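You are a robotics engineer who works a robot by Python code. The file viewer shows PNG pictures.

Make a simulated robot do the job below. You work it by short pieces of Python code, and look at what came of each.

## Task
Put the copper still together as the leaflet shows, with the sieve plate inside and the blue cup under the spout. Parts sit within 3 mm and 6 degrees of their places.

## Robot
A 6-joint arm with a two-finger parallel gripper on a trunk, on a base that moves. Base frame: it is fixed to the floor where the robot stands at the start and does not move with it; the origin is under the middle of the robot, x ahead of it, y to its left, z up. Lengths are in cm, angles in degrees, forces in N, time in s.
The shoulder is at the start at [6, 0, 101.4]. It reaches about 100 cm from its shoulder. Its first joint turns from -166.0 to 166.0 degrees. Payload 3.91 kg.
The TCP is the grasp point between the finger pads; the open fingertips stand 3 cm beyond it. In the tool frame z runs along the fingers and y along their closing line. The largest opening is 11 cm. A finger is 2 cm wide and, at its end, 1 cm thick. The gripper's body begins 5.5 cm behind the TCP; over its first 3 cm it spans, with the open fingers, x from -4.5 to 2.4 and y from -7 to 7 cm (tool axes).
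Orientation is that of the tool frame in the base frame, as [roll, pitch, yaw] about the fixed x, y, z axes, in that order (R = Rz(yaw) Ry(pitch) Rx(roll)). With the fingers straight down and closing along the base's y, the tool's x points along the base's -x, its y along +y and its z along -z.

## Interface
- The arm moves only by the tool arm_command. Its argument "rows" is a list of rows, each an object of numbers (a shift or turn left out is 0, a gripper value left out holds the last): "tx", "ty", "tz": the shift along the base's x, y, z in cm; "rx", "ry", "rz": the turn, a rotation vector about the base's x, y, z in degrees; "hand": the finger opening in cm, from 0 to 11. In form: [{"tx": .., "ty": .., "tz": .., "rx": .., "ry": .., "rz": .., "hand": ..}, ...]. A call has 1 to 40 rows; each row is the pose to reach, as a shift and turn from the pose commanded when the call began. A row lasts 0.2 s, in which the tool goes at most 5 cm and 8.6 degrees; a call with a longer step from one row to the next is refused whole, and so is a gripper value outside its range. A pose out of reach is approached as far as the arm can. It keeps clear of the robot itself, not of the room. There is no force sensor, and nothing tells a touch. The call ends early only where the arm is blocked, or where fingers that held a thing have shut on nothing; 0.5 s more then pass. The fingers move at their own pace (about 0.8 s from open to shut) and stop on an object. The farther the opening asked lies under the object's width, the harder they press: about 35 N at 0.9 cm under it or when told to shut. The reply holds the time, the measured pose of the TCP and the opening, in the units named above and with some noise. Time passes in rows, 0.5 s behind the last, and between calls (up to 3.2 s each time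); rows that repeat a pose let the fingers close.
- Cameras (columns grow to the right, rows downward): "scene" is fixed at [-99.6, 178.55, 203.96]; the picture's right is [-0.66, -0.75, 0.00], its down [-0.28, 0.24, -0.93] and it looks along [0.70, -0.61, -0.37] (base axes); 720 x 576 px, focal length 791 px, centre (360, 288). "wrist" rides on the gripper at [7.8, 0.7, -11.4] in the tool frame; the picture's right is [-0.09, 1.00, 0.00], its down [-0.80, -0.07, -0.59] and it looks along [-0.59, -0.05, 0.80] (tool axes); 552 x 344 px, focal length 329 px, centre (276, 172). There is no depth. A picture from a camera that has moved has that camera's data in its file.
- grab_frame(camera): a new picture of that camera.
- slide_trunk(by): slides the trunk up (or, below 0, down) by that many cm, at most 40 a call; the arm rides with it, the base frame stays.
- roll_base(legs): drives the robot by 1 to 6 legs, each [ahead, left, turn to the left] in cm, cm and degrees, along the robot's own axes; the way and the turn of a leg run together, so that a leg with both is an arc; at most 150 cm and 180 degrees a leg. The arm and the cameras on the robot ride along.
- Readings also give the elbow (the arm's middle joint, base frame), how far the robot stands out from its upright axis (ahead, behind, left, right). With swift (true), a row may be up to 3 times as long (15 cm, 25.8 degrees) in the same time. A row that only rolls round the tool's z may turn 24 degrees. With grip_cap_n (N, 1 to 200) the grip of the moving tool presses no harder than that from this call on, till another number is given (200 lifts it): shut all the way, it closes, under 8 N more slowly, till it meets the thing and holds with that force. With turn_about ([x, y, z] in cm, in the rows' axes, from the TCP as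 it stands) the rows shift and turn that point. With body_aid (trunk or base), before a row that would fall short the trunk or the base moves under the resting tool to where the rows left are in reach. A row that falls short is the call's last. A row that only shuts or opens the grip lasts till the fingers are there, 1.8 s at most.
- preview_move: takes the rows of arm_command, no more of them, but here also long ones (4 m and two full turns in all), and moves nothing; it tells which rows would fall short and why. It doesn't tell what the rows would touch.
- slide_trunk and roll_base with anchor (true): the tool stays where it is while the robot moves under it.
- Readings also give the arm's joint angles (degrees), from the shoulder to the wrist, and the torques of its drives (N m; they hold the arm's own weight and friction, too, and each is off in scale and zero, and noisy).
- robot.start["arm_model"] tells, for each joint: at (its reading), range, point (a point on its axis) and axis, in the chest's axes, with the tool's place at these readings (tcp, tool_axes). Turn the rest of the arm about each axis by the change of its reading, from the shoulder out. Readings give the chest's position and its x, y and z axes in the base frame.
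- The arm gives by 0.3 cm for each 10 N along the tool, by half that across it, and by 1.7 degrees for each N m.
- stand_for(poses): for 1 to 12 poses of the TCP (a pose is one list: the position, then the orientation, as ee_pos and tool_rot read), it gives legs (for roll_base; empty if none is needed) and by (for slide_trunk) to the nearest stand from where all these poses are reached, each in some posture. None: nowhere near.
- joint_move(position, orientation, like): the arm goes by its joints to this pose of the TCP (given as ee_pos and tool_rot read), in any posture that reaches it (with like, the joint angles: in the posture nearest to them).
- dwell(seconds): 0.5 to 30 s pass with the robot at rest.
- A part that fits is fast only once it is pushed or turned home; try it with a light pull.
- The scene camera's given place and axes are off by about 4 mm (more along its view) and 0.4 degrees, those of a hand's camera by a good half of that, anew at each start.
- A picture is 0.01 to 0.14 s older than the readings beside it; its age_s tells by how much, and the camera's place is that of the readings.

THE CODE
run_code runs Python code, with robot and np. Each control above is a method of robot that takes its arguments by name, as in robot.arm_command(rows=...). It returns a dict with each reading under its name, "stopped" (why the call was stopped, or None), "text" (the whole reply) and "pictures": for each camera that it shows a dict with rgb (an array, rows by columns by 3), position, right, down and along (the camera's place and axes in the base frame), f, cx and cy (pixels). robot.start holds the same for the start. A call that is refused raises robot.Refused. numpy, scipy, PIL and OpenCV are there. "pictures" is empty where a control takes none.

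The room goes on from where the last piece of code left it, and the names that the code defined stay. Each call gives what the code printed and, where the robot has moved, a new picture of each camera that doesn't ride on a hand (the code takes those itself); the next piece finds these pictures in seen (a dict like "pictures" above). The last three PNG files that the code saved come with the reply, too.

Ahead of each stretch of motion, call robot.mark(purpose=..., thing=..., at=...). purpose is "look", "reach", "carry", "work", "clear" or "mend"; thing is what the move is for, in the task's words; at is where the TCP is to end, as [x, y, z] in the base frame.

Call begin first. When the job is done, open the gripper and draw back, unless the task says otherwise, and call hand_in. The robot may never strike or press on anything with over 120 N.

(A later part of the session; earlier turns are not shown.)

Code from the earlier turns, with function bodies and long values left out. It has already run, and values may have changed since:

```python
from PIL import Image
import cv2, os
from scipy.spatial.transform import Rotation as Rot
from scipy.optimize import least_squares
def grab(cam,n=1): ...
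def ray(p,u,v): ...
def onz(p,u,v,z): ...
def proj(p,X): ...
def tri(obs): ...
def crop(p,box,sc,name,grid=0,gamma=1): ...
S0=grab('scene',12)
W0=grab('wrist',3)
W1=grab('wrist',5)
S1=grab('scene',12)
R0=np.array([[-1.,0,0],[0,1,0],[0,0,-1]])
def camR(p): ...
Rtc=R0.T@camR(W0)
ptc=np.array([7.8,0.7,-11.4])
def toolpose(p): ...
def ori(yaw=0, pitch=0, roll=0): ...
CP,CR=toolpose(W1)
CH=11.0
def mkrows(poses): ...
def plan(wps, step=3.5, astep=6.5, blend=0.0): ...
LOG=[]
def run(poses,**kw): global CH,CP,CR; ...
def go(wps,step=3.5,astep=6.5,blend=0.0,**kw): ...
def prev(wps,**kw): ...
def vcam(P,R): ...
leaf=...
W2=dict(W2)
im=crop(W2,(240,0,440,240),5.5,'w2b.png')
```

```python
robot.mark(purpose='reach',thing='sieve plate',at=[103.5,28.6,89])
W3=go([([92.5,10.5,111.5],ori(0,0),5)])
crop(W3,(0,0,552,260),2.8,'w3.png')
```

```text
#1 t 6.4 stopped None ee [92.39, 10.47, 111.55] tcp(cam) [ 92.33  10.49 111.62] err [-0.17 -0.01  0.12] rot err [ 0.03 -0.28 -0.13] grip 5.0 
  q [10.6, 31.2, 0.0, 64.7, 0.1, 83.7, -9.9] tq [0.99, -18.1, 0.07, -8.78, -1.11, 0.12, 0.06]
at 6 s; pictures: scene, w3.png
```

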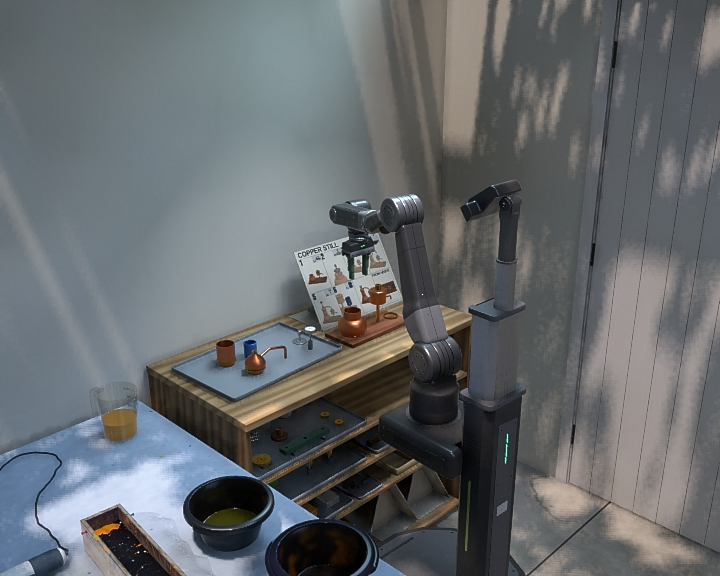

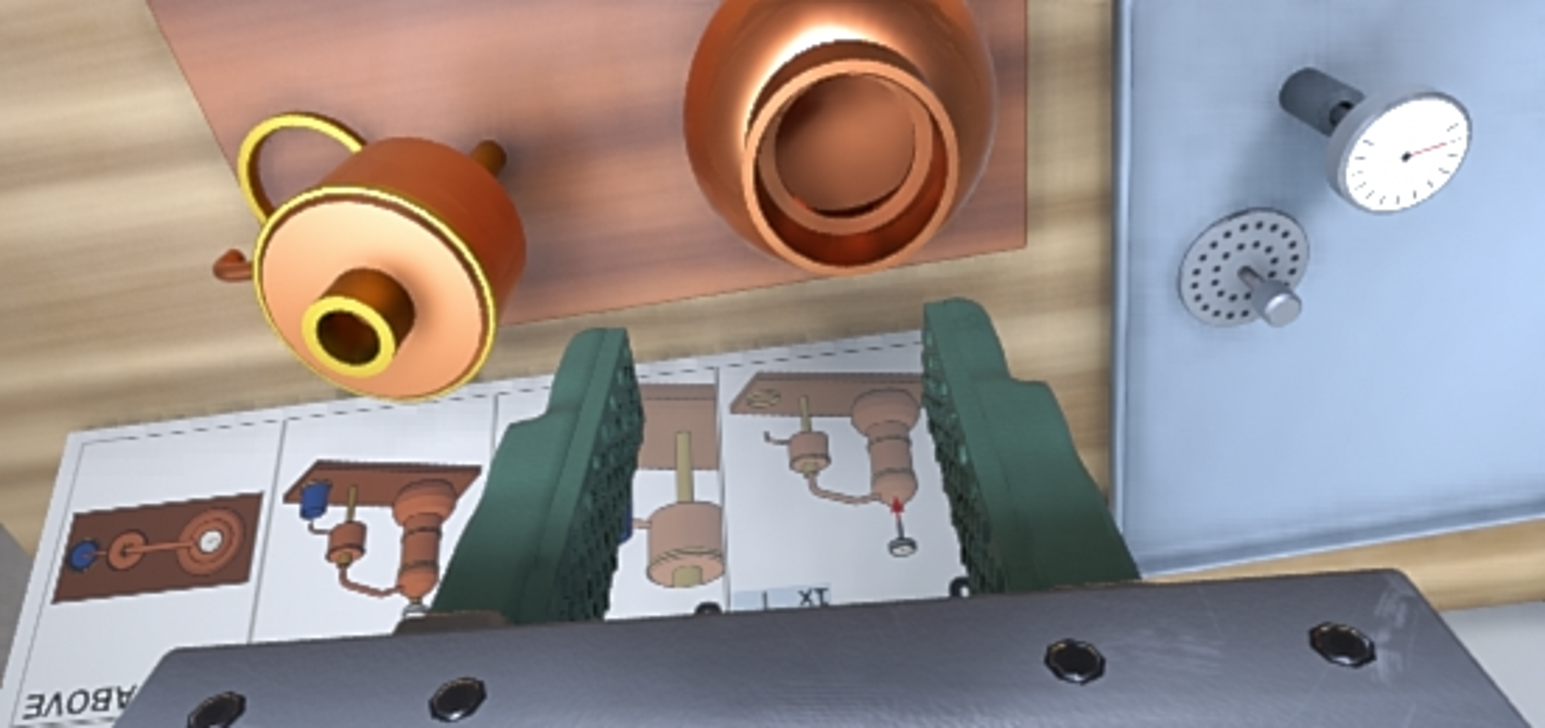

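```python
np.set_printoptions(precision=2,suppress=True,linewidth=170)
print('bc',tri([(W1,367.8,167.8),(W3,366.4,87.9)]))
print('dial',tri([(W1,485.2,160.4),(W3,502.1,55.7)]))
print('leafR',tri([(W1,58.4,214),(W3,24.3,154.6),(W2,112.9,52.5)]))
print('leafL',tri([(W1,346.9,186.9),(W2,408.6,12.1)]))
print('sock',tri([(W2,271.4,37.1),(W3,124.6,120)]))
print('knob',tri([(W2,516.8,10.4),(W3,458.2,110)]))
print('pot',tri([(W1,316.6,169.6),(W3,304,59.3)]))
crop(W3,(400,15,540,125),9,'a.png')
crop(W3,(70,30,200,150),8,'b.png')
crop(W3,(240,0,370,125),8,'c.png')
```

```text
bc (array([99.74, 19.96, 88.04]), [array([ 0.4, -0. ]), array([-0.5,  0. ])])
dial (array([95.14, 29.92, 94.22]), [array([0., 0.]), array([-0. , -0.1])])
leafR (array([105.83, -24.21,  86.61]), [array([-0.3,  0.6]), array([0.2, 1.2]), array([-0.2, -1.8])])
leafL (array([104.41,  17.91,  85.96]), [array([0.1, 0.2]), array([-0.1, -0.3])])
sock (array([ 94.49,  -0.35, 102.44]), [array([ 0.5, -2.2]), array([-0.7,  2.5])])
knob (array([101.93,  29.01,  91.13]), [array([ 1.7, -1.6]), array([-1.4,  1.6])])
pot (array([93.06, 12.65, 96.84]), [array([ 0.6, -0.1]), array([-0.6,  0.1])])
at 6 s; pictures: a.png, b.png, c.png
```

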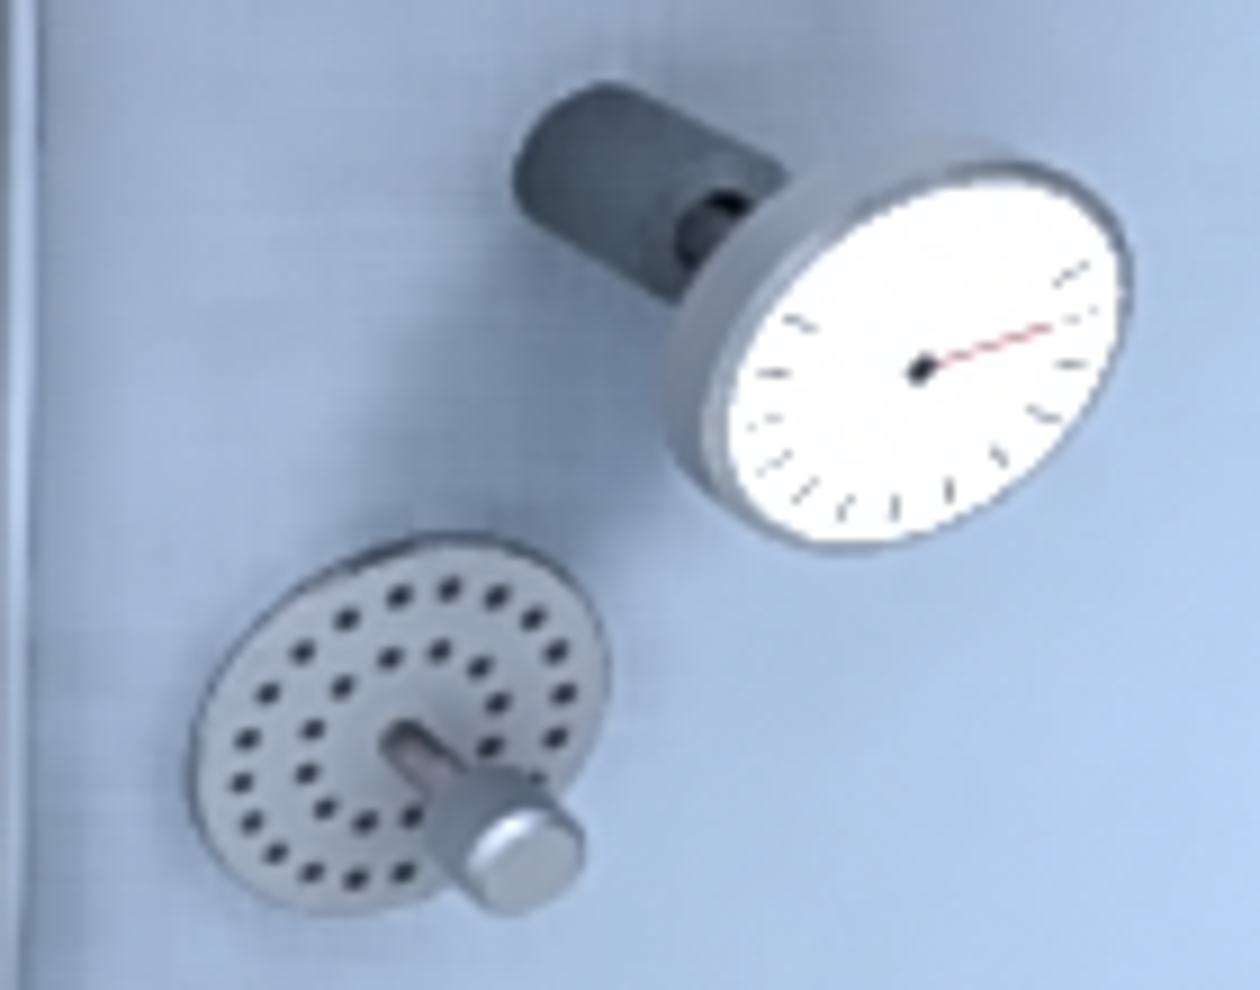

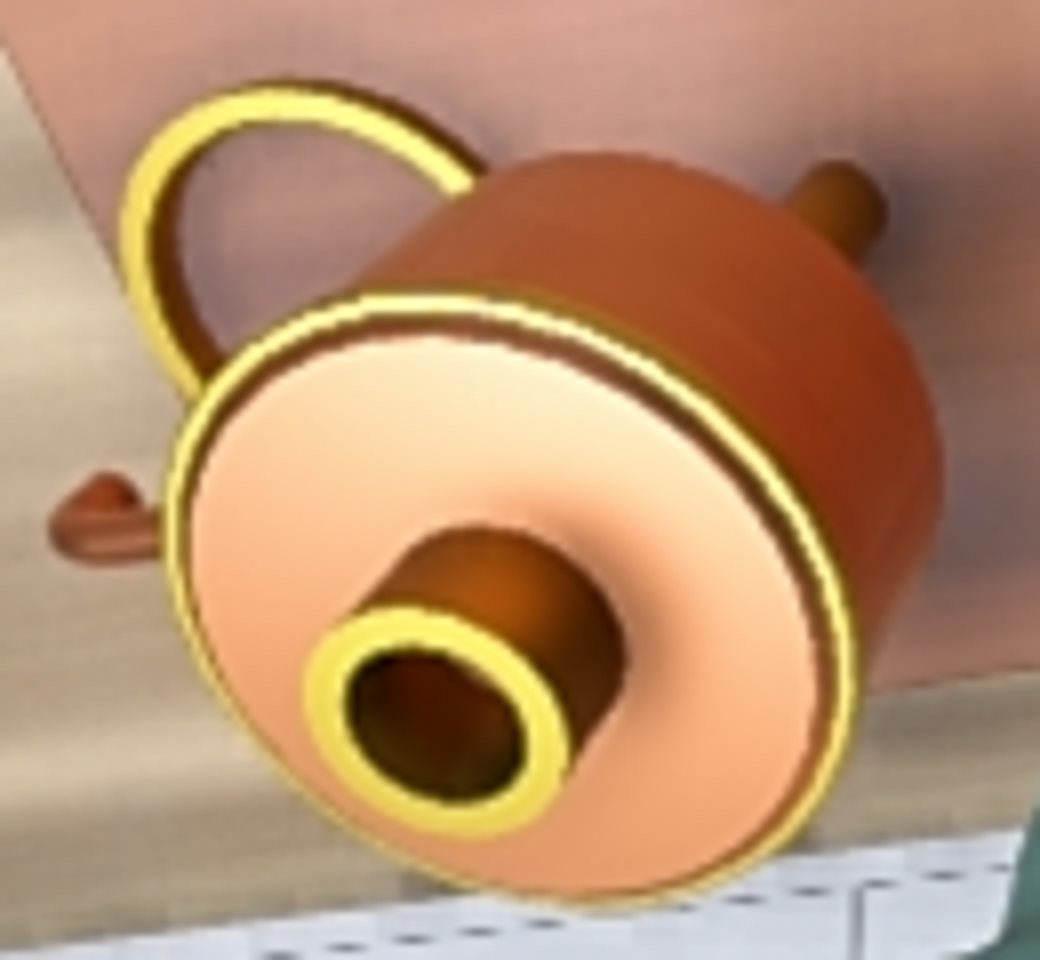

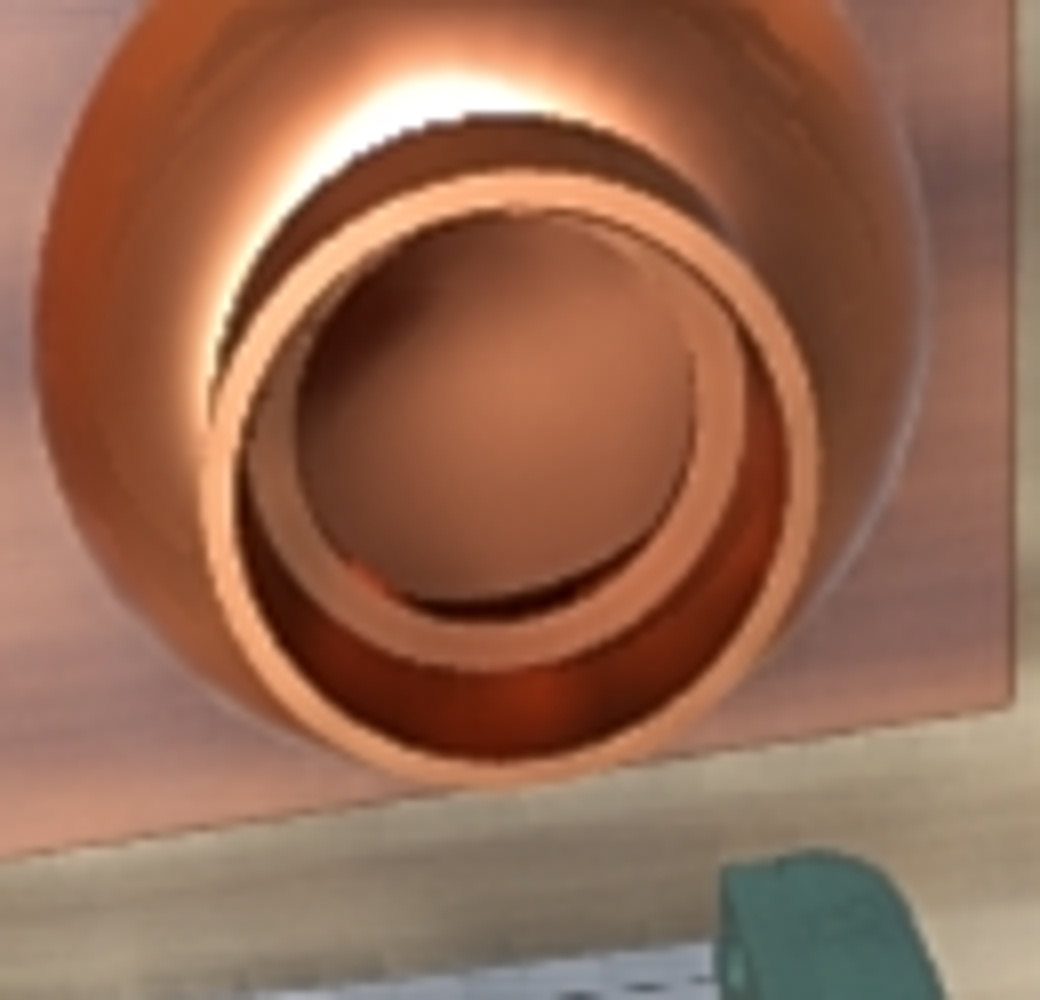

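```python
from PIL import ImageDraw
S3=grab('scene',12)
def overlay(p,box,sc,name,pts=(),curves=(),gamma=1,cam=None):
    im=crop(p,box,sc,name,gamma=gamma); d=ImageDraw.Draw(im); c=cam or p
    for X in pts:
        u,v=(proj(c,X)-box[:2])*sc; d.line([u-4,v,u+4,v],fill=(255,0,0)); d.line([u,v-4,u,v+4],fill=(255,0,0))
    for C in curves:
        q=(proj(c,C)-box[:2])*sc
        for u,v in q: d.ellipse([u-1,v-1,u+1,v+1],fill=(0,255,0))
    im.save(name); return im
def tips(w,g):
    P,R=toolpose(w); return [P+R@np.array([x,s*(g/2+e),3]) for x in(-1,1) for s in(-1,1) for e in (0,1)]
a=overlay(S0,(485,255,545,315),9,'t.png',tips(W0,11),gamma=.6)
b=overlay(S1,(350,245,410,305),9,'t.png',tips(W1,11),gamma=.6)
c=overlay(S3,(328,235,388,295),9,'t.png',tips(W3,5),gamma=.6)
def hcat(ims,name):
    o=Image.new('RGB',(sum(i.width for i in ims),max(i.height for i in ims))); x=0
    for i in ims: o.paste(i,(x,0)); x+=i.width
    o.save(name)
    if os.path.exists('t.png'): os.remove('t.png')
hcat([a,b,c],'a.png')
hcat([overlay(W1,(110,90,200,200),8,'t.png',tips(W1,11),gamma=.7),overlay(W1,(370,90,460,200),8,'t.png',tips(W1,11),gamma=.7)],'b.png')
hcat([overlay(W3,(170,90,260,200),8,'t.png',tips(W3,5),gamma=.7),overlay(W3,(300,90,390,200),8,'t.png',tips(W3,5),gamma=.7)],'c.png')
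```

```text
at 6 s; pictures: a.png, b.png, c.png
```

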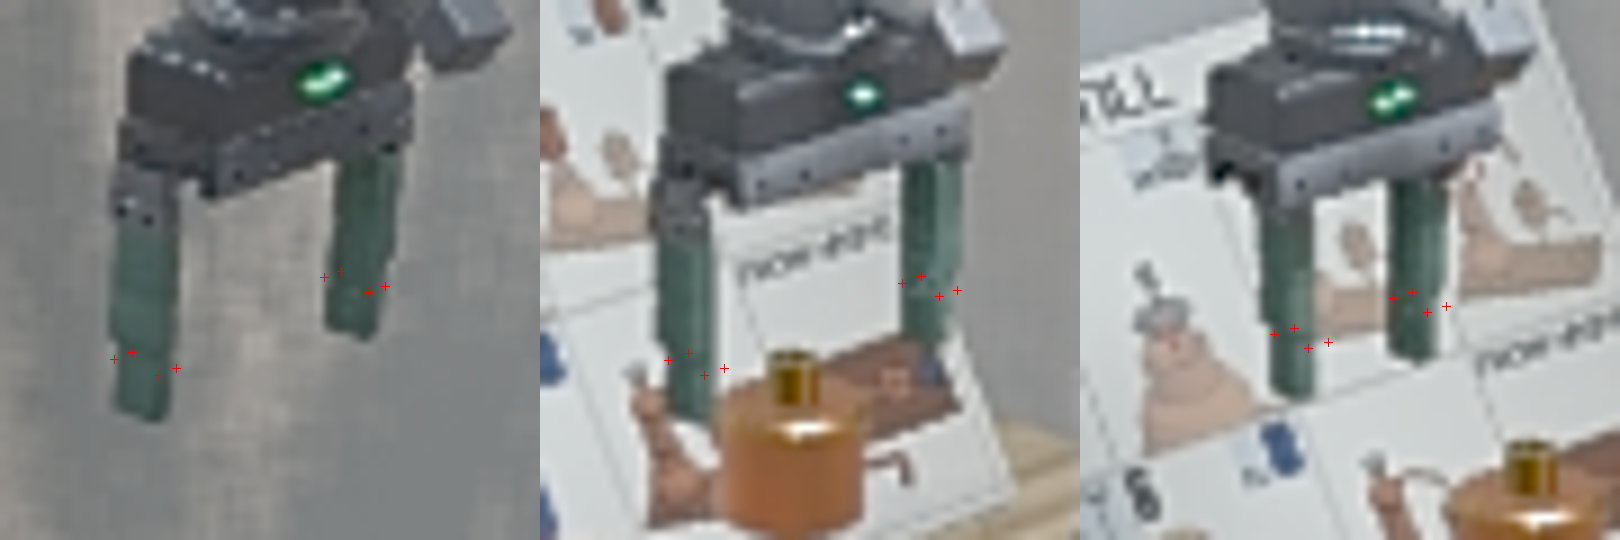

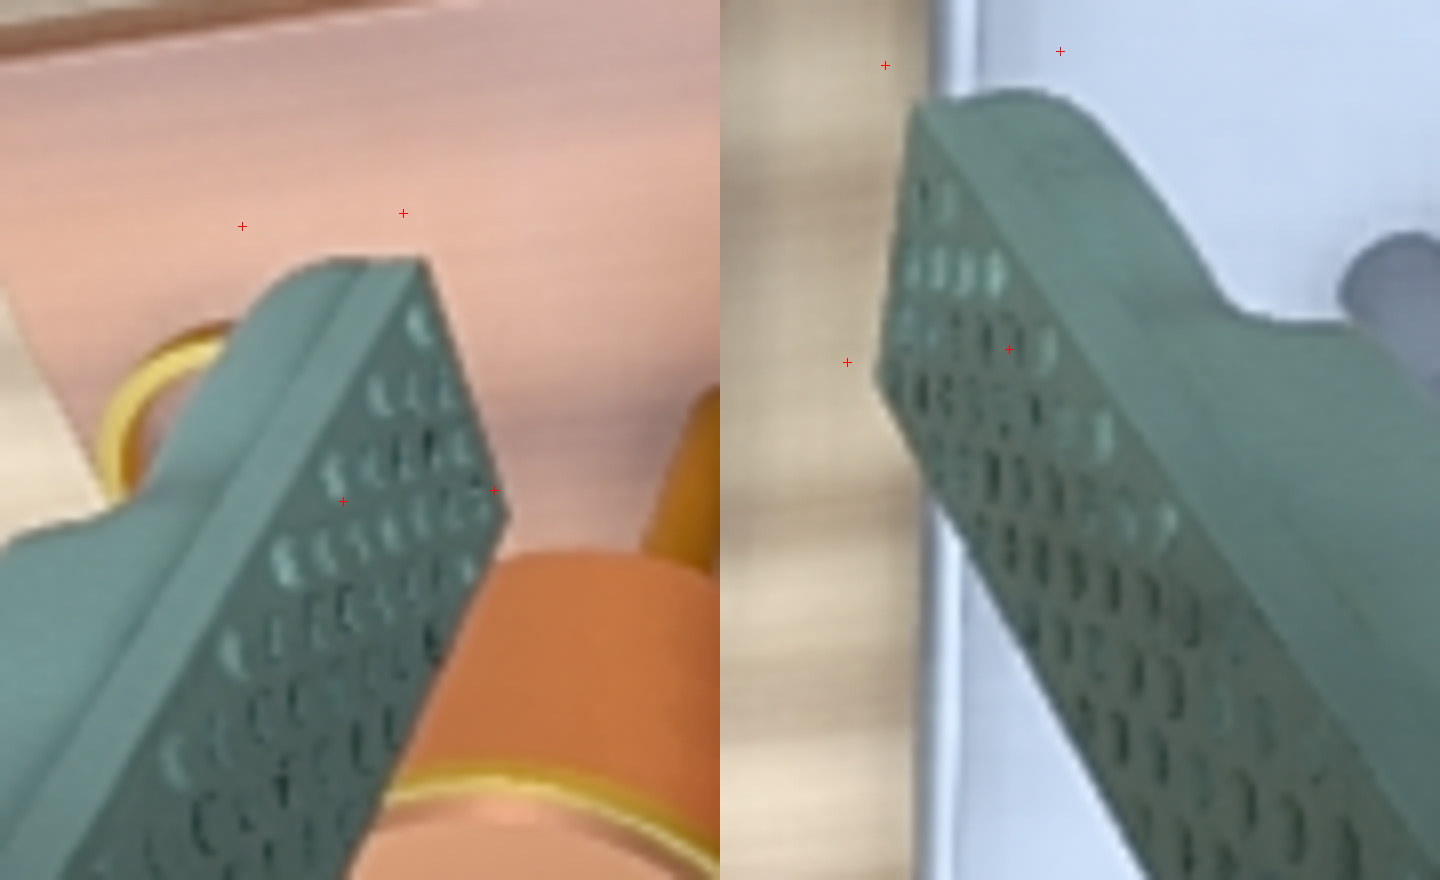

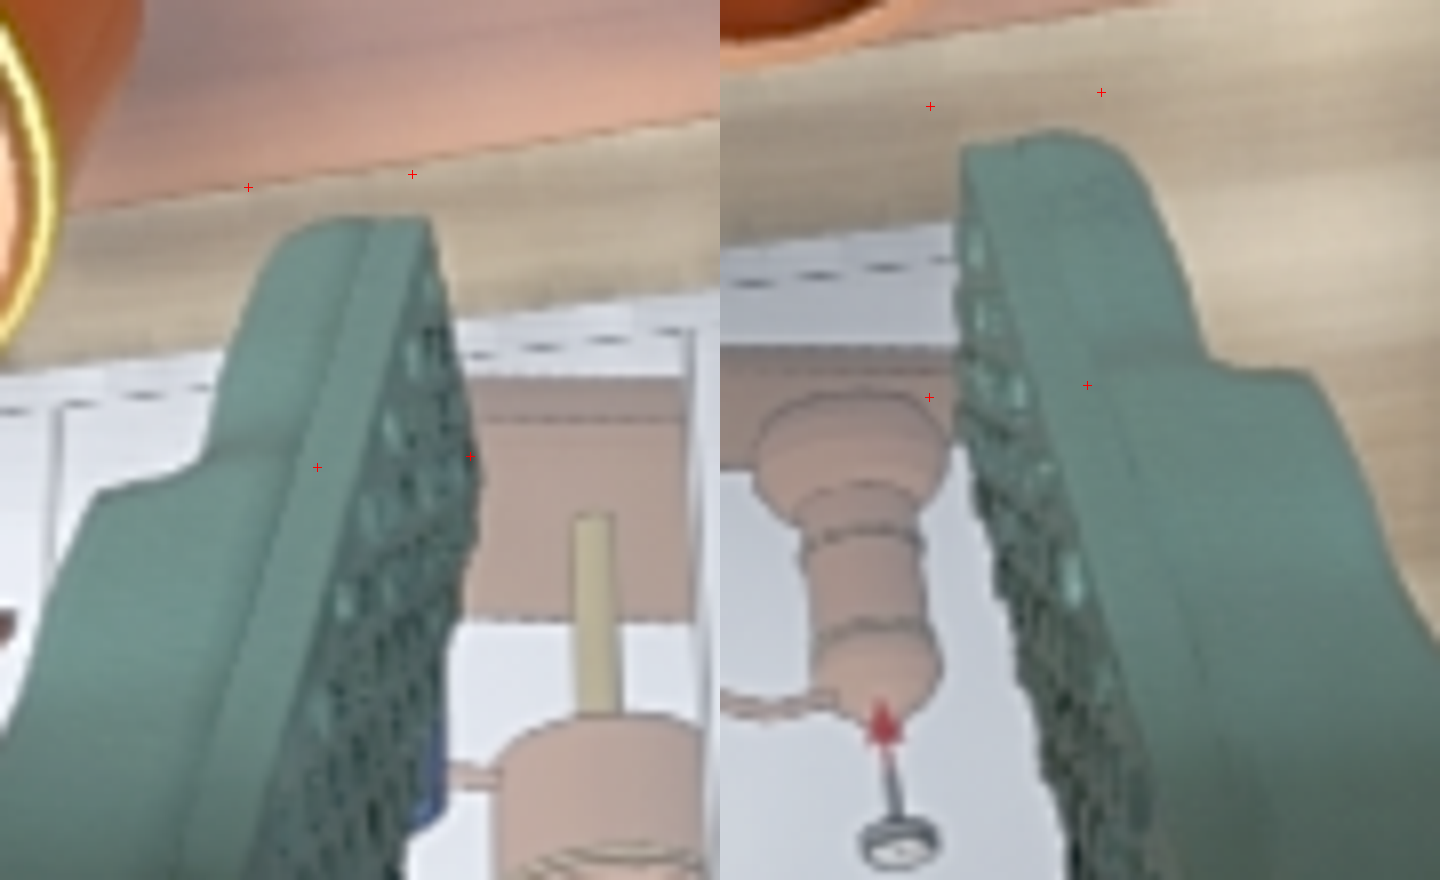

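```python
from scipy.ndimage import map_coordinates, gaussian_filter
FR={'S':S0,'W1':W1,'W2':W2,'W3':W3}
V={}; PRI={}; OBS=[]
def var(n,v,s=None):
    V[n]=np.atleast_1d(np.array(v,float))
    if s is not None: PRI[n]=(V[n].copy(),np.array(s,float))
var('mount',np.zeros(6),[.22]*3+[.25]*3); var('scene',np.zeros(6),[.5]*3+[.4]*3); var('pad',[.93,3.0],[.1,.05])
def addframe(n,w):
    FR[n]=w; w['tp']=toolpose(w); var('f'+n,np.zeros(6),[.04]*3+[.08]*3)
for n in('W1','W2','W3'): addframe(n,FR[n])
def rv(d): return cv2.Rodrigues(np.radians(np.asarray(d,float)))[0]
def tool(n,v=None):
    v=v or V; P,R=FR[n]['tp']; d=v['f'+n]; return P+d[:3],rv(d[3:])@R
def wcam(P,R,v=None):
    v=v or V; m=v['mount']; M=R@rv(m[3:])@Rtc
    return dict(position=P+R@(ptc+m[:3]),right=M[:,0],down=M[:,1],along=M[:,2],f=328.8,cx=276.,cy=172.)
def cam(n,v=None):
    v=v or V
    if n[0]=='S':
        d=v['scene']; M=rv(d[3:])@RS0
        return dict(position=S0['position']+d[:3],right=M[:,0],down=M[:,1],along=M[:,2],f=S0['f'],cx=360.,cy=288.)
    return wcam(*tool(n,v),v)
RS0=camR(S0)
def opt(fr,fn,uv,s=.6,tag=''):
    if isinstance(fn,str): tag=tag or fn; fn=(lambda k:lambda v:v[k][:3])(fn)
    OBS.append(('p',fr,fn,np.array(uv,float),s,tag))
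def circ(c,r,n=60,a0=0,a1=360,R=None):
    a=np.radians(np.linspace(a0,a1,n,endpoint=False)); e=np.stack([np.cos(a),np.sin(a),0*a],1)*r
    return np.asarray(c)+(e if R is None else e@R.T)
def cres(c,C,r,R,pts):
    R=np.eye(3) if R is None else R; nrm=R[:,2]
    d=c['along']+np.outer((pts[:,0]-c['cx'])/c['f'],c['right'])+np.outer((pts[:,1]-c['cy'])/c['f'],c['down'])
    X=c['position']+d*(((C-c['position'])@nrm)/(d@nrm))[:,None]; e=X-C; e/=np.linalg.norm(e,axis=1)[:,None]
    q=proj(c,C+r*e); t=proj(c,C+r*e+.01*np.cross(nrm,e))-q; t/=np.linalg.norm(t,axis=1)[:,None]
    return (pts-q)[:,0]*t[:,1]-(pts-q)[:,1]*t[:,0]
def un(x): return (x[0],x[1],x[2] if len(x)>2 else None)
def ores(o,v,cams):
    if o[0]=='p': return (proj(cams[o[1]],o[2](v))-o[3]).ravel()
    if o[0]=='c': return cres(cams[o[1]],*un(o[2](v)),o[3])
    if o[0]=='g': return np.atleast_1d(o[2](v,cams))
def solve(free=None,show=True,tags=None):
    keys=[k for k in V if free is None or k in free]; sz=np.cumsum([0]+[len(V[k]) for k in keys])
    def unp(x):
        v=dict(V); v.update({k:x[a:b] for k,a,b in zip(keys,sz,sz[1:])}); return v
    def f(x):
        v=unp(x); cams={n:cam(n,v) for n in FR}
        return np.concatenate([ores(o,v,cams)/o[4] for o in OBS]+[(v[k]-m)/s for k,(m,s) in PRI.items()])
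    s=least_squares(f,np.concatenate([V[k] for k in keys]),loss='soft_l1',f_scale=2,max_nfev=30)
    V.update(unp(s.x)); sd=np.sqrt(np.diag(np.linalg.pinv(s.jac.T@s.jac)))
    if show:
        for k,a,b in zip(keys,sz,sz[1:]):
            if show is True or k in show: print(k,V[k],'+-',sd[a:b])
        cams={n:cam(n) for n in FR}
        print('rms',[(o[1],o[5],round(float(np.sqrt(np.mean(ores(o,V,cams)**2))),2)) for o in OBS if tags is None or o[1] in tags])
def tipobs(fr,g,ln,lf,rn,rf):
    for (sx,sy),uv in zip([(1,-1),(-1,-1),(1,1),(-1,1)],[ln,lf,rn,rf]):
        if uv is None: continue
        def fn(v,sx=sx,sy=sy):
            P,R=tool(fr,v); return P+R@np.array([sx*v['pad'][0],sy*(g/2+v['gap'][0]),v['pad'][1]])
        opt(fr,fn,uv,.6,'tip')
var('gap',[0],[.04])
tipobs('W1',11,(163.1,122.3),(173.8,154.6),(394.4,102.8),(389.4,137.5))
tipobs('W3',5,(223.5,117.1),(230.3,150.4),(330.1,108.3),(329.3,142.5))
for w,g,x0,y0,o in[(W0,11,485,255,[(139,409),(351,328)]),(W3,5,328,235,[(211,388),(331,351)])]:
    P,R=toolpose(w)
    for s,(a,b) in zip((1,-1),o): opt('S',(lambda X:lambda v:X)(P+R@np.array([0,s*(g/2+.4),3])),(x0+a/9,y0+b/9),.6,'stip')
var('bFL',[99.7,20,88]);var('bNL',[86,19,88]);var('bNR',[89,-12,88]);var('bFR',[103,-10,88]);var('dial',[95.1,29.9,94.2]);var('leafR',[105.8,-24.2,86.6]);var('leafL',[104.4,17.9,86]);var('sock',[94.5,-.35,102.4]);var('knob',[101.9,29,91.1]);var('pot',[93.06,12.65,96.84]);var('svz',[86.5])
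for n,ob in dict(bFL=[('W1',367.8,167.8),('W3',366.8,88.1),('S',325,333.6)],bNL=[('W1',370.6,59.3),('S',352.7,344.8)],bNR=[('W1',97.5,99.5),('S',410,319.6)],
  dial=[('W1',485.2,160.4),('W3',502.3,55.9),('S',310.3,328.5)],leafR=[('W1',58.4,214),('W3',24.3,154.6),('W2',112.7,52.3),('S',403.2,300)],leafL=[('W1',346.9,186.9),('W2',408.7,12.0),('S',323.3,331)],
  sock=[('W2',271.3,36.6),('W3',124.5,120.4),('S',378.1,284.7)],knob=[('W2',516.8,10.4),('W3',458.3,110.6),('S',299.7,331)],pot=[('S',352.75,309.8)]).items():
    for fr,u,v_ in ob: opt(fr,n,(u,v_),.7)
del V['bFR']
sv=lambda v:np.r_[v['knob'][:2],v['svz']]
opt('W3',sv,(444.6,97.0),.6,'sv'); opt('S',sv,(299.7,341.2),.6,'sv')
OBS.append(('g','S',lambda v,c:[v['bFL'][2]-v['bNL'][2],v['bFL'][2]-v['bNR'][2],v['leafL'][2]-v['leafR'][2]],None,.02,'level'))
opt('W1','pot',(316.6,169.6),1.5,'tmp');opt('W3','pot',(304,60),1.5,'tmp')
solve()
```

```text
mount [ 0.1  -0.14 -0.02 -0.12  0.41  0.07] +- [0.08 0.05 0.09 0.16 0.24 0.13]
scene [ 0.08 -0.1   0.02 -0.08 -0.47 -0.15] +- [0.45 0.47 0.47 0.13 0.13 0.11]
pad [0.95 2.99] +- [0.01 0.05]
fW1 [ 0.    0.01  0.01 -0.01 -0.02  0.02] +- [0.04 0.04 0.04 0.07 0.07 0.07]
fW2 [-0.06  0.02 -0.02  0.04  0.12  0.03] +- [0.05 0.04 0.04 0.07 0.09 0.07]
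fW3 [ 0.05 -0.03 -0.   -0.04 -0.05  0.01] +- [0.04 0.04 0.04 0.07 0.08 0.07]
gap [0.05] +- [0.02]
bFL [99.65 19.98 87.57] +- [0.17 0.11 0.2 ]
bNL [85.86 19.01 87.57] +- [0.13 0.11 0.2 ]
bNR [ 87.97 -10.74  87.57] +- [0.15 0.19 0.2 ]
dial [95.02 29.96 93.96] +- [0.14 0.15 0.21]
leafR [105.31 -24.17  86.49] +- [0.23 0.26 0.23]
leafL [103.44  17.65  86.49] +- [0.2  0.13 0.23]
sock [ 94.2   -0.46 102.29] +- [0.12 0.08 0.17]
knob [101.97  29.39  90.39] +- [0.16 0.13 0.2 ]
pot [92.99 12.56 96.49] +- [0.17 0.1  0.28]
svz [86.73] +- [0.23]
rms [('W1', 'tip', 0.22), ('W1', 'tip', 0.19), ('W1', 'tip', 0.36), ('W1', 'tip', 0.3), ('W3', 'tip', 0.24), ('W3', 'tip', 0.23), ('W3', 'tip', 0.09), ('W3', 'tip', 0.26), ('S', 'stip', 0.16), ('S', 'stip', 0.34), ('S', 'stip', 0.46), ('S', 'stip', 0.3), ('W1', 'bFL', 0.36), ('W3', 'bFL', 0.32), ('S', 'bFL', 0.31), ('W1', 'bNL', 0.04), ('S', 'bNL', 0.14), ('W1', 'bNR', 0.03), ('S', 'bNR', 0.12), ('W1', 'dial', 0.06), ('W3', 'dial', 0.07), ('S', 'dial', 0.1), ('W1', 'leafR', 0.38), ('W3', 'leafR', 0.34), ('W2', 'leafR', 0.39), ('S', 'leafR', 0.1), ('W1', 'leafL', 0.1), ('W2', 'leafL', 0.07), ('S', 'leafL', 0.12), ('W2', 'sock', 0.43), ('W3', 'sock', 0.33), ('S', 'sock', 0.19), ('W2', 'knob', 0.51), ('W3', 'knob', 0.23), ('S', 'knob', 0.32), ('S', 'pot', 0.14), ('W3', 'sv', 0.27), ('S', 'sv', 0.24), ('S', 'level', 0.0), ('W1', 'tmp', 0.32), ('W3', 'tmp', 0.19)]
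at 6 s; pictures: none, as the robot has not moved
```

```python
def edges(p,c,C,r,R=None,arcs=((0,360),),win=1.6,sign=0,n=48,minm=4,chan=None):
    img=p['rgb'].astype(float)
    g=img@np.array(chan if chan is not None else [.35,.45,.2])
    out=[]
    for a0,a1 in arcs:
        m=max(3,int(n*(a1-a0)/360)); X=circ(C,r,m,a0,a1,R); X2=circ(C,r,m,a0+.5,a1+.5,R); X3=circ(C,r*1.02,m,a0,a1,R)
        q=proj(c,X); t=proj(c,X2)-q; t/=np.linalg.norm(t,axis=1)[:,None]; nr=np.stack([t[:,1],-t[:,0]],1)
        nr*=np.sign(np.sum(nr*(proj(c,X3)-q),1))[:,None]
        s=np.arange(-win,win+.01,.1)
        for qi,ni,ti in zip(q,nr,t):
            if not(3<qi[0]<img.shape[1]-3 and 3<qi[1]<img.shape[0]-3): continue
            def samp(o):
                return np.mean([map_coordinates(g,[qi[1]+(s+o)*ni[1]+k*ti[1]-.5,qi[0]+(s+o)*ni[0]+k*ti[0]-.5],order=1) for k in(-.7,0,.7)],0)
            d=samp(.6)-samp(-.6); d=np.abs(d) if sign==0 else d*sign
            i=np.argmax(d)
            if 0<i<len(s)-1 and d[i]>minm:
                k=(np.abs(s-s[i])<.8); w=np.clip(d[k]-.6*d[i],0,None); out.append(qi+ni*(s[k]@w/w.sum()))
    return np.array(out)
def ocirc(fr,fn,tag,s=.5,**kw):
    global OBS
    OBS=[o for o in OBS if not(o[1]==fr and o[5]==tag)]
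    pts=edges(FR[fr],cam(fr),*un(fn(V)),**kw)
    if len(pts)>=3: OBS.append(('c',fr,fn,pts,s*max(1,np.sqrt(len(pts)/8)),tag))
    else: print('no edges',fr,tag)
var('potr',[2.76,3.08]); var('ledge',[93.7,2.2]); var('sockr',[.72,1.05]); var('svr',[2.5]); var('ring',[94.75,-7.6,88.0]); var('ringr',[2.3,2.7]); var('dialr',[1.75])
F=dict(poti=lambda v:(v['pot'],v['potr'][0]),poto=lambda v:(v['pot'],v['potr'][1]),ledo=lambda v:(np.r_[v['pot'][:2],v['ledge'][0]],v['potr'][0]),ledi=lambda v:(np.r_[v['pot'][:2],v['ledge'][0]],v['ledge'][1]),
 socki=lambda v:(v['sock'],v['sockr'][0]),socko=lambda v:(v['sock'],v['sockr'][1]),svo=lambda v:(sv(v),v['svr'][0]),ringi=lambda v:(v['ring'],v['ringr'][0]),ringo=lambda v:(v['ring'],v['ringr'][1]),dialw=lambda v:(v['dial'],v['dialr'][0]))
def show(fr,box,sc,name,keys,pts=(),gamma=1,extra=(),n=40):
    cs=[]
    for k in keys:
        C,r,R=un(F[k](V)); cs.append(circ(C,r,n,R=R))
    return overlay(FR[fr],box,sc,name,pts,cs+list(extra),gamma,cam(fr))
show('W3',(70,0,540,150),3.4,'a.png',F)
show('W1',(250,80,380,210),6,'b.png',F)
```

```text
at 6 s; pictures: a.png, b.png
```

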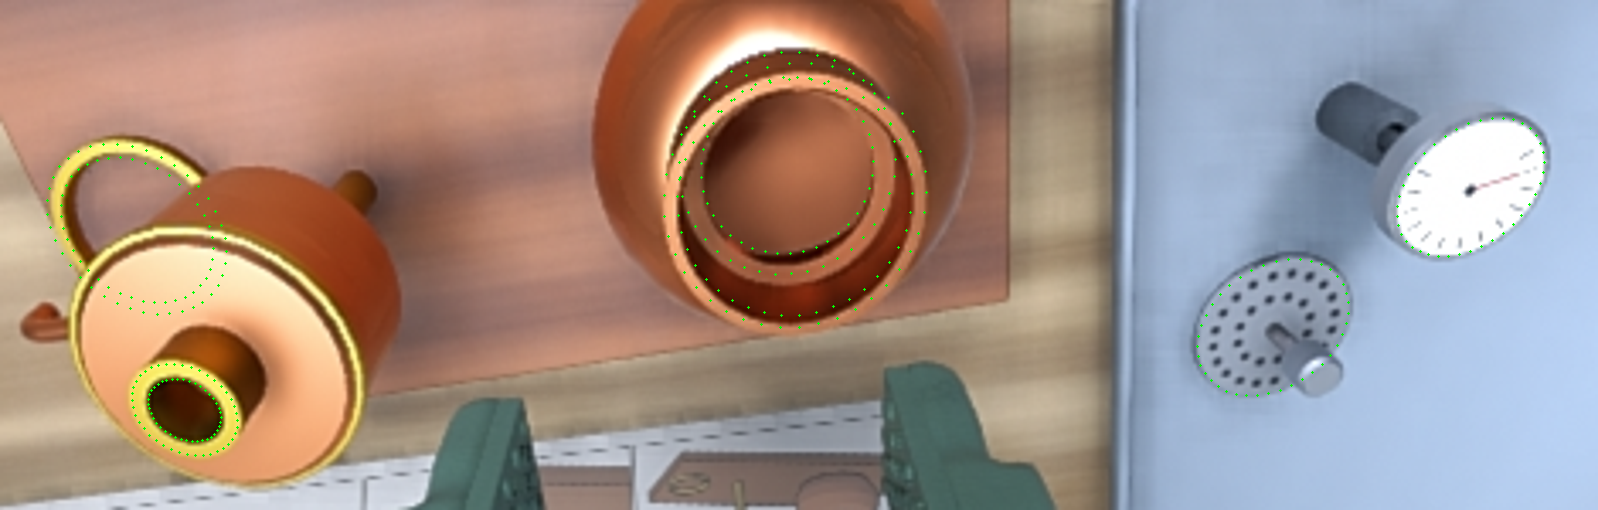

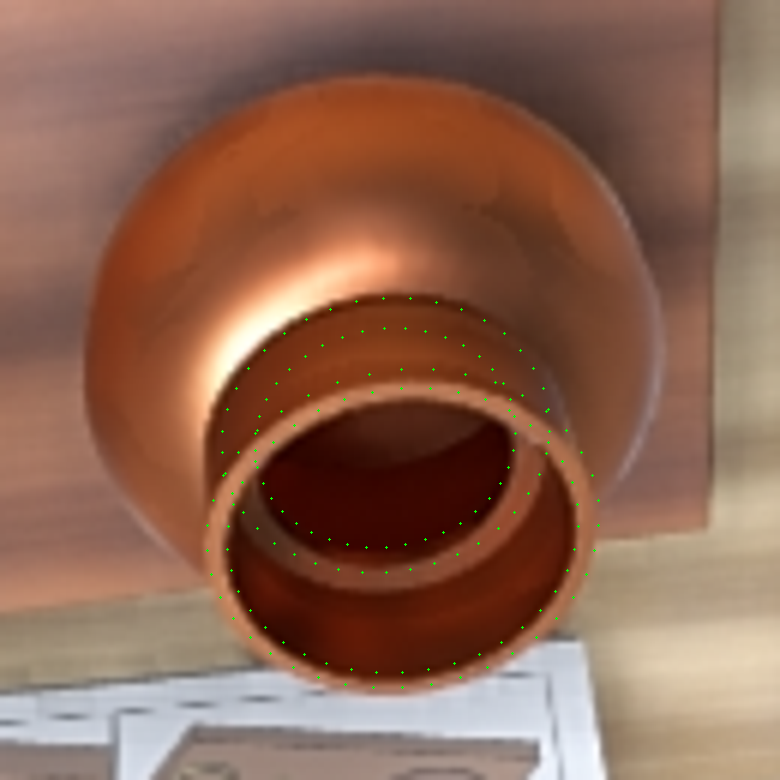

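```python
OBS=[o for o in OBS if o[5]!='tmp']
V['pot'][0]+=.15; V['ledge'][0]=94.0; V['ring'][:2]+=[-.2,.1]
opt('S','ring',(390.5,315.2),.8)
for it in range(2):
    for fr in('W1','W3'):
        ocirc(fr,F['poti'],'poti',sign=1,arcs=[(-150,150)] if fr=='W3' else [(0,360)],chan=[.8,.2,0])
        ocirc(fr,F['poto'],'poto',sign=-1,arcs=[(100,250)],chan=[.8,.2,0])
        ocirc(fr,F['ledo'],'ledo',sign=-1,arcs=[(-60,60)],chan=[0,.6,.4])
    ocirc('W1',F['ledi'],'ledi',sign=1,arcs=[(-60,60)],chan=[0,.6,.4])
    for fr in('W2','W3'):
        ocirc(fr,F['socki'],'socki',sign=1,chan=[.3,.7,0])
        ocirc(fr,F['socko'],'socko',sign=-1,chan=[0,1,-1])
    ocirc('W3',F['svo'],'svo',sign=-1,arcs=[(150,280)])
    ocirc('W3',F['ringi'],'ringi',sign=1,arcs=[(150,305)],chan=[0,1,-.5],win=2.2)
    ocirc('W3',F['ringo'],'ringo',sign=-1,arcs=[(150,305)],chan=[0,1,-.5],win=2.2)
    ocirc('W1',F['ringo'],'ringo',sign=-1,arcs=[(205,275)],chan=[0,1,-.5],win=2.2)
    ocirc('W3',F['dialw'],'dialw',sign=-1)
    solve(show=it==1)
show('W3',(70,0,540,150),3.4,'a.png',F)
```

```text
mount [ 0.13 -0.13 -0.02 -0.07  0.34  0.06] +- [0.07 0.05 0.08 0.14 0.2  0.12]
scene [ 0.05 -0.07 -0.03 -0.1  -0.48 -0.15] +- [0.45 0.46 0.46 0.13 0.12 0.11]
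pad [0.95 2.98] +- [0.01 0.05]
fW1 [-0.01  0.01  0.02 -0.02 -0.01  0.  ] +- [0.04 0.03 0.04 0.07 0.07 0.07]
fW2 [-0.07  0.02 -0.03  0.05  0.11  0.02] +- [0.05 0.04 0.04 0.07 0.09 0.07]
fW3 [ 0.07 -0.04 -0.01 -0.04 -0.05  0.04] +- [0.05 0.04 0.04 0.07 0.08 0.07]
gap [0.06] +- [0.02]
bFL [99.69 19.96 87.57] +- [0.16 0.11 0.2 ]
bNL [85.88 19.   87.58] +- [0.12 0.1  0.2 ]
bNR [ 88.   -10.79  87.57] +- [0.15 0.17 0.2 ]
dial [95.06 29.97 93.93] +- [0.12 0.14 0.2 ]
leafR [105.39 -24.25  86.48] +- [0.23 0.24 0.22]
leafL [103.48  17.63  86.48] +- [0.19 0.12 0.22]
sock [ 94.23  -0.46 102.31] +- [0.09 0.06 0.12]
knob [102.01  29.35  90.39] +- [0.15 0.12 0.19]
pot [93.24 12.54 96.46] +- [0.1  0.05 0.15]
svz [86.69] +- [0.21]
potr [2.78 3.09] +- [0.02 0.02]
ledge [93.9   2.24] +- [0.17 0.03]
sockr [0.76 1.11] +- [0.01 0.01]
svr [2.55] +- [0.05]
ring [94.63 -7.09 88.62] +- [0.16 0.14 0.25]
ringr [2.39 2.73] +- [0.05 0.05]
dialr [1.74] +- [0.02]
rms [('W1', 'tip', 0.26), ('W1', 'tip', 0.2), ('W1', 'tip', 0.39), ('W1', 'tip', 0.36), ('W3', 'tip', 0.22), ('W3', 'tip', 0.23), ('W3', 'tip', 0.08), ('W3', 'tip', 0.27), ('S', 'stip', 0.19), ('S', 'stip', 0.32), ('S', 'stip', 0.51), ('S', 'stip', 0.34), ('W1', 'bFL', 0.31), ('W3', 'bFL', 0.27), ('S', 'bFL', 0.31), ('W1', 'bNL', 0.03), ('S', 'bNL', 0.14), ('W1', 'bNR', 0.04), ('S', 'bNR', 0.17), ('W1', 'dial', 0.16), ('W3', 'dial', 0.07), ('S', 'dial', 0.14), ('W1', 'leafR', 0.27), ('W3', 'leafR', 0.24), ('W2', 'leafR', 0.23), ('S', 'leafR', 0.12), ('W1', 'leafL', 0.14), ('W2', 'leafL', 0.11), ('S', 'leafL', 0.09), ('W2', 'sock', 0.17), ('W3', 'sock', 0.26), ('S', 'sock', 0.2), ('W2', 'knob', 0.34), ('W3', 'knob', 0.31), ('S', 'knob', 0.28), ('S', 'pot', 0.14), ('W3', 'sv', 0.43), ('S', 'sv', 0.18), ('S', 'level', 0.0), ('S', 'ring', 0.54), ('W1',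 'poti', 0.24), ('W1', 'poto', 0.27), ('W1', 'ledo', 0.12), ('W3', 'poti', 0.19), ('W3', 'poto', 0.13), ('W3', 'ledo', 0.18), ('W1', 'ledi', 0.18), ('W2', 'socki', 0.14), ('W2', 'socko', 0.09), ('W3', 'socki', 0.14), ('W3', 'socko', 0.21), ('W3', 'svo', 0.31), ('W3', 'ringi', 0.19), ('W3', 'ringo', 0.3), ('W1', 'ringo', 0.58), ('W3', 'dialw', 0.18)]
at 6 s; pictures: a.png
```

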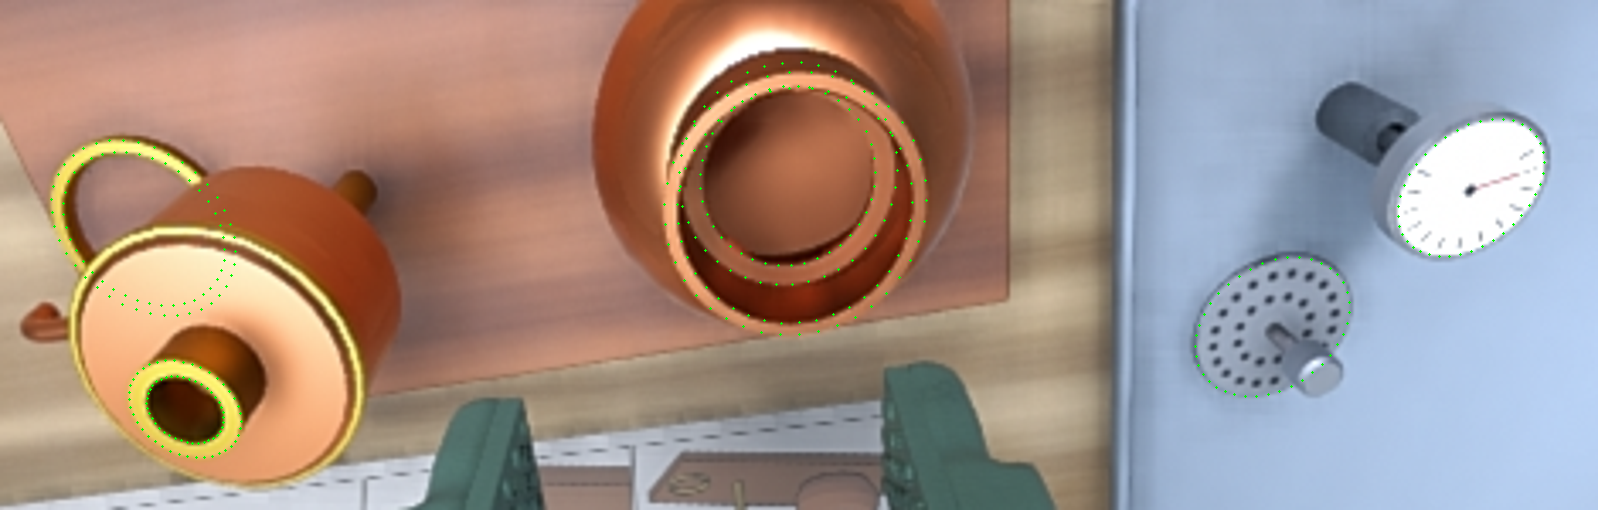

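```python
W4=go([([102,29.35,99],None,4),([102,29.35,95.5],None,4)],blend=1.0)
addframe('W4',W4)
F['knobt']=lambda v:(v['knob'],v['knobr'][0]); var('knobr',[.68],[.2])
show('W4',(160,0,440,220),5,'a.png',['svo','knobt','dialw'])
crop(W4,(0,0,552,260),2,'b.png')
```

```text
#2 t 9.5 stopped None ee [102.02, 29.33, 95.65] tcp(cam) [101.94  29.26  95.67] err [-0.06 -0.09  0.17] rot err [-0.03 -0.19 -0.09] grip 3.98 
  q [-8.4, 48.4, 0.0, 62.5, 0.0, 68.9, 9.1] tq [1.5, -24.0, -0.02, -7.53, -0.92, 0.16, 0.01]
at 10 s; pictures: scene, a.png, b.png
```

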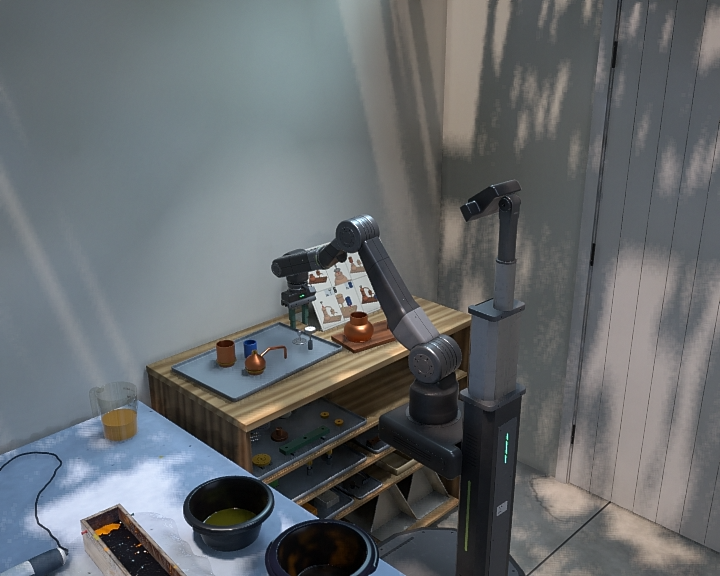

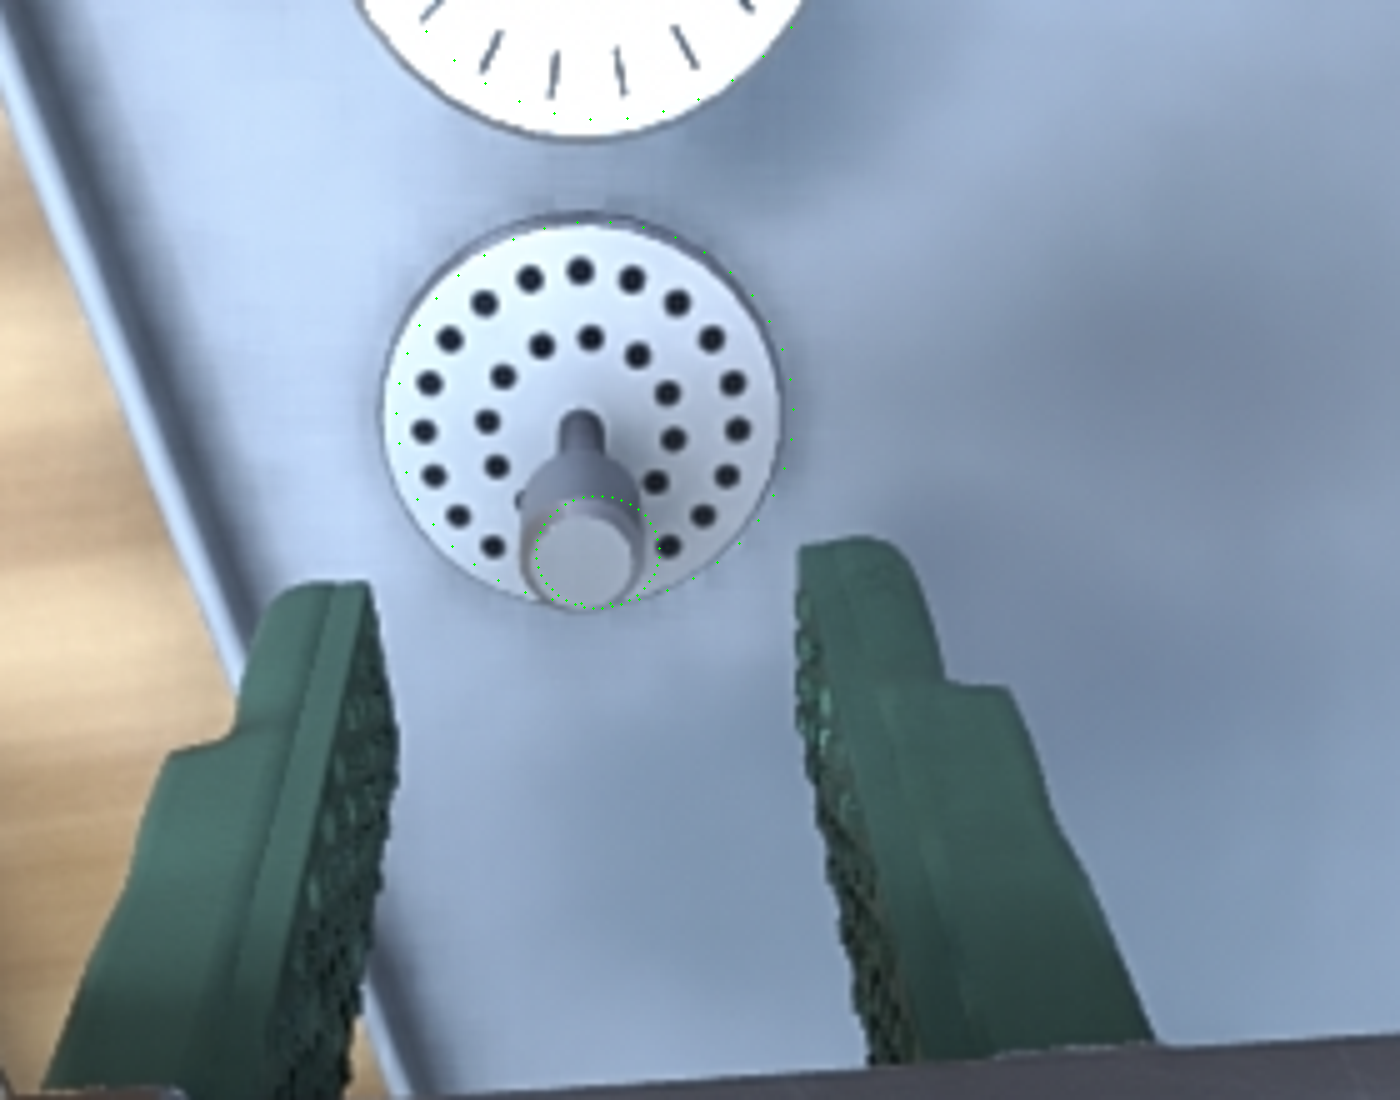

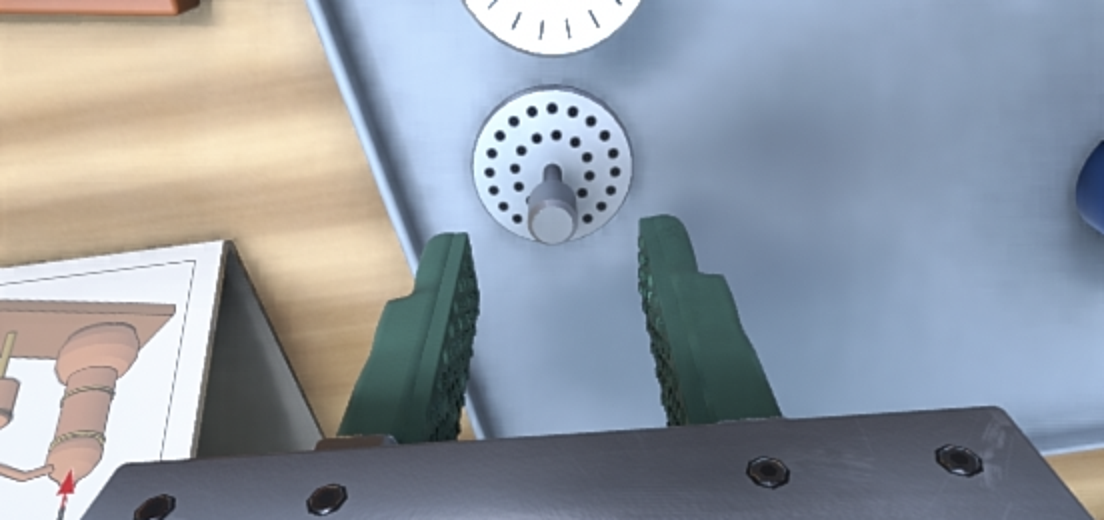

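```python
opt('W4','knob',(160+583/5,562/5),.6); opt('W4','leafL',(112.3,120),.8)
tipobs('W4',4,(160+369/5,583/5),(160+400/5,750/5),(160+799/5,547/5),(160+796/5,718/5))
solve(show=False)
for it in range(2):
    ocirc('W4',F['svo'],'svo',sign=-1,arcs=[(40,320)],win=2.2)
    ocirc('W4',F['dialw'],'dialw',sign=-1,win=3)
    solve(show=it==1 and ['mount','knob','svz','svr','pot','ledge','dial','fW1','fW2','fW3','fW4','sock'],tags=['W4'])
print(tool('W4')[0],CP, Rot.from_matrix(tool('W4')[1]@R0.T).as_rotvec(degrees=True))
```

```text
mount [ 0.16 -0.1   0.01 -0.01  0.19  0.16] +- [0.06 0.04 0.08 0.12 0.15 0.1 ]
fW1 [ 0.    0.01  0.02 -0.01 -0.01 -0.01] +- [0.04 0.03 0.04 0.07 0.07 0.07]
fW2 [-0.09  0.02 -0.02  0.04  0.13  0.03] +- [0.06 0.04 0.04 0.07 0.1  0.07]
fW3 [ 0.09 -0.06 -0.01 -0.05 -0.03  0.03] +- [0.04 0.04 0.03 0.07 0.07 0.07]
dial [95.1  29.82 94.06] +- [0.06 0.04 0.13]
sock [ 94.22  -0.47 102.35] +- [0.08 0.05 0.12]
knob [101.98  29.2   90.59] +- [0.08 0.05 0.14]
pot [93.27 12.5  96.48] +- [0.08 0.04 0.14]
svz [86.84] +- [0.15]
ledge [93.95  2.24] +- [0.16 0.03]
svr [2.52] +- [0.02]
fW4 [-0.01  0.02 -0.   -0.   -0.05 -0.01] +- [0.04 0.04 0.04 0.08 0.08 0.08]
rms [('W4', 'knob', 0.21), ('W4', 'leafL', 0.19), ('W4', 'tip', 0.22), ('W4', 'tip', 0.32), ('W4', 'tip', 0.33), ('W4', 'tip', 0.44), ('W4', 'svo', 0.19), ('W4', 'dialw', 0.24)]
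[101.93  29.28  95.66] [102.    29.35  95.5 ] [-0.03 -0.24 -0.09]
at 10 s; pictures: none, as the robot has not moved
```

```python
CP=CP+np.array([-.05,-.07,.12]); CR=rv([0,-.22,-.03])@CR
D=ori(0,0)
ps=plan([([101.98,29.2,92.05],D,3.0)],step=2.5)
ps.append((ps[-1][0],D,0))
W5=run(ps,grip_cap_n=18); addframe('W5',W5)
show('W5',(160,0,440,220),4,'a.png',['svo','knobt','dialw'])
```

```text
#3 t 11.4 stopped None ee [101.85, 29.23, 92.04] tcp(cam) [102.03  29.2   92.15] err [ 0.05 -0.    0.1 ] rot err [-0.12  0.06 -0.07] grip 1.31 
  q [-8.3, 50.9, 0.0, 64.1, -0.1, 65.0, 9.1] tq [0.93, -22.65, -0.04, -5.95, -0.62, 0.18, 0.01]
at 11 s; pictures: scene, a.png
```

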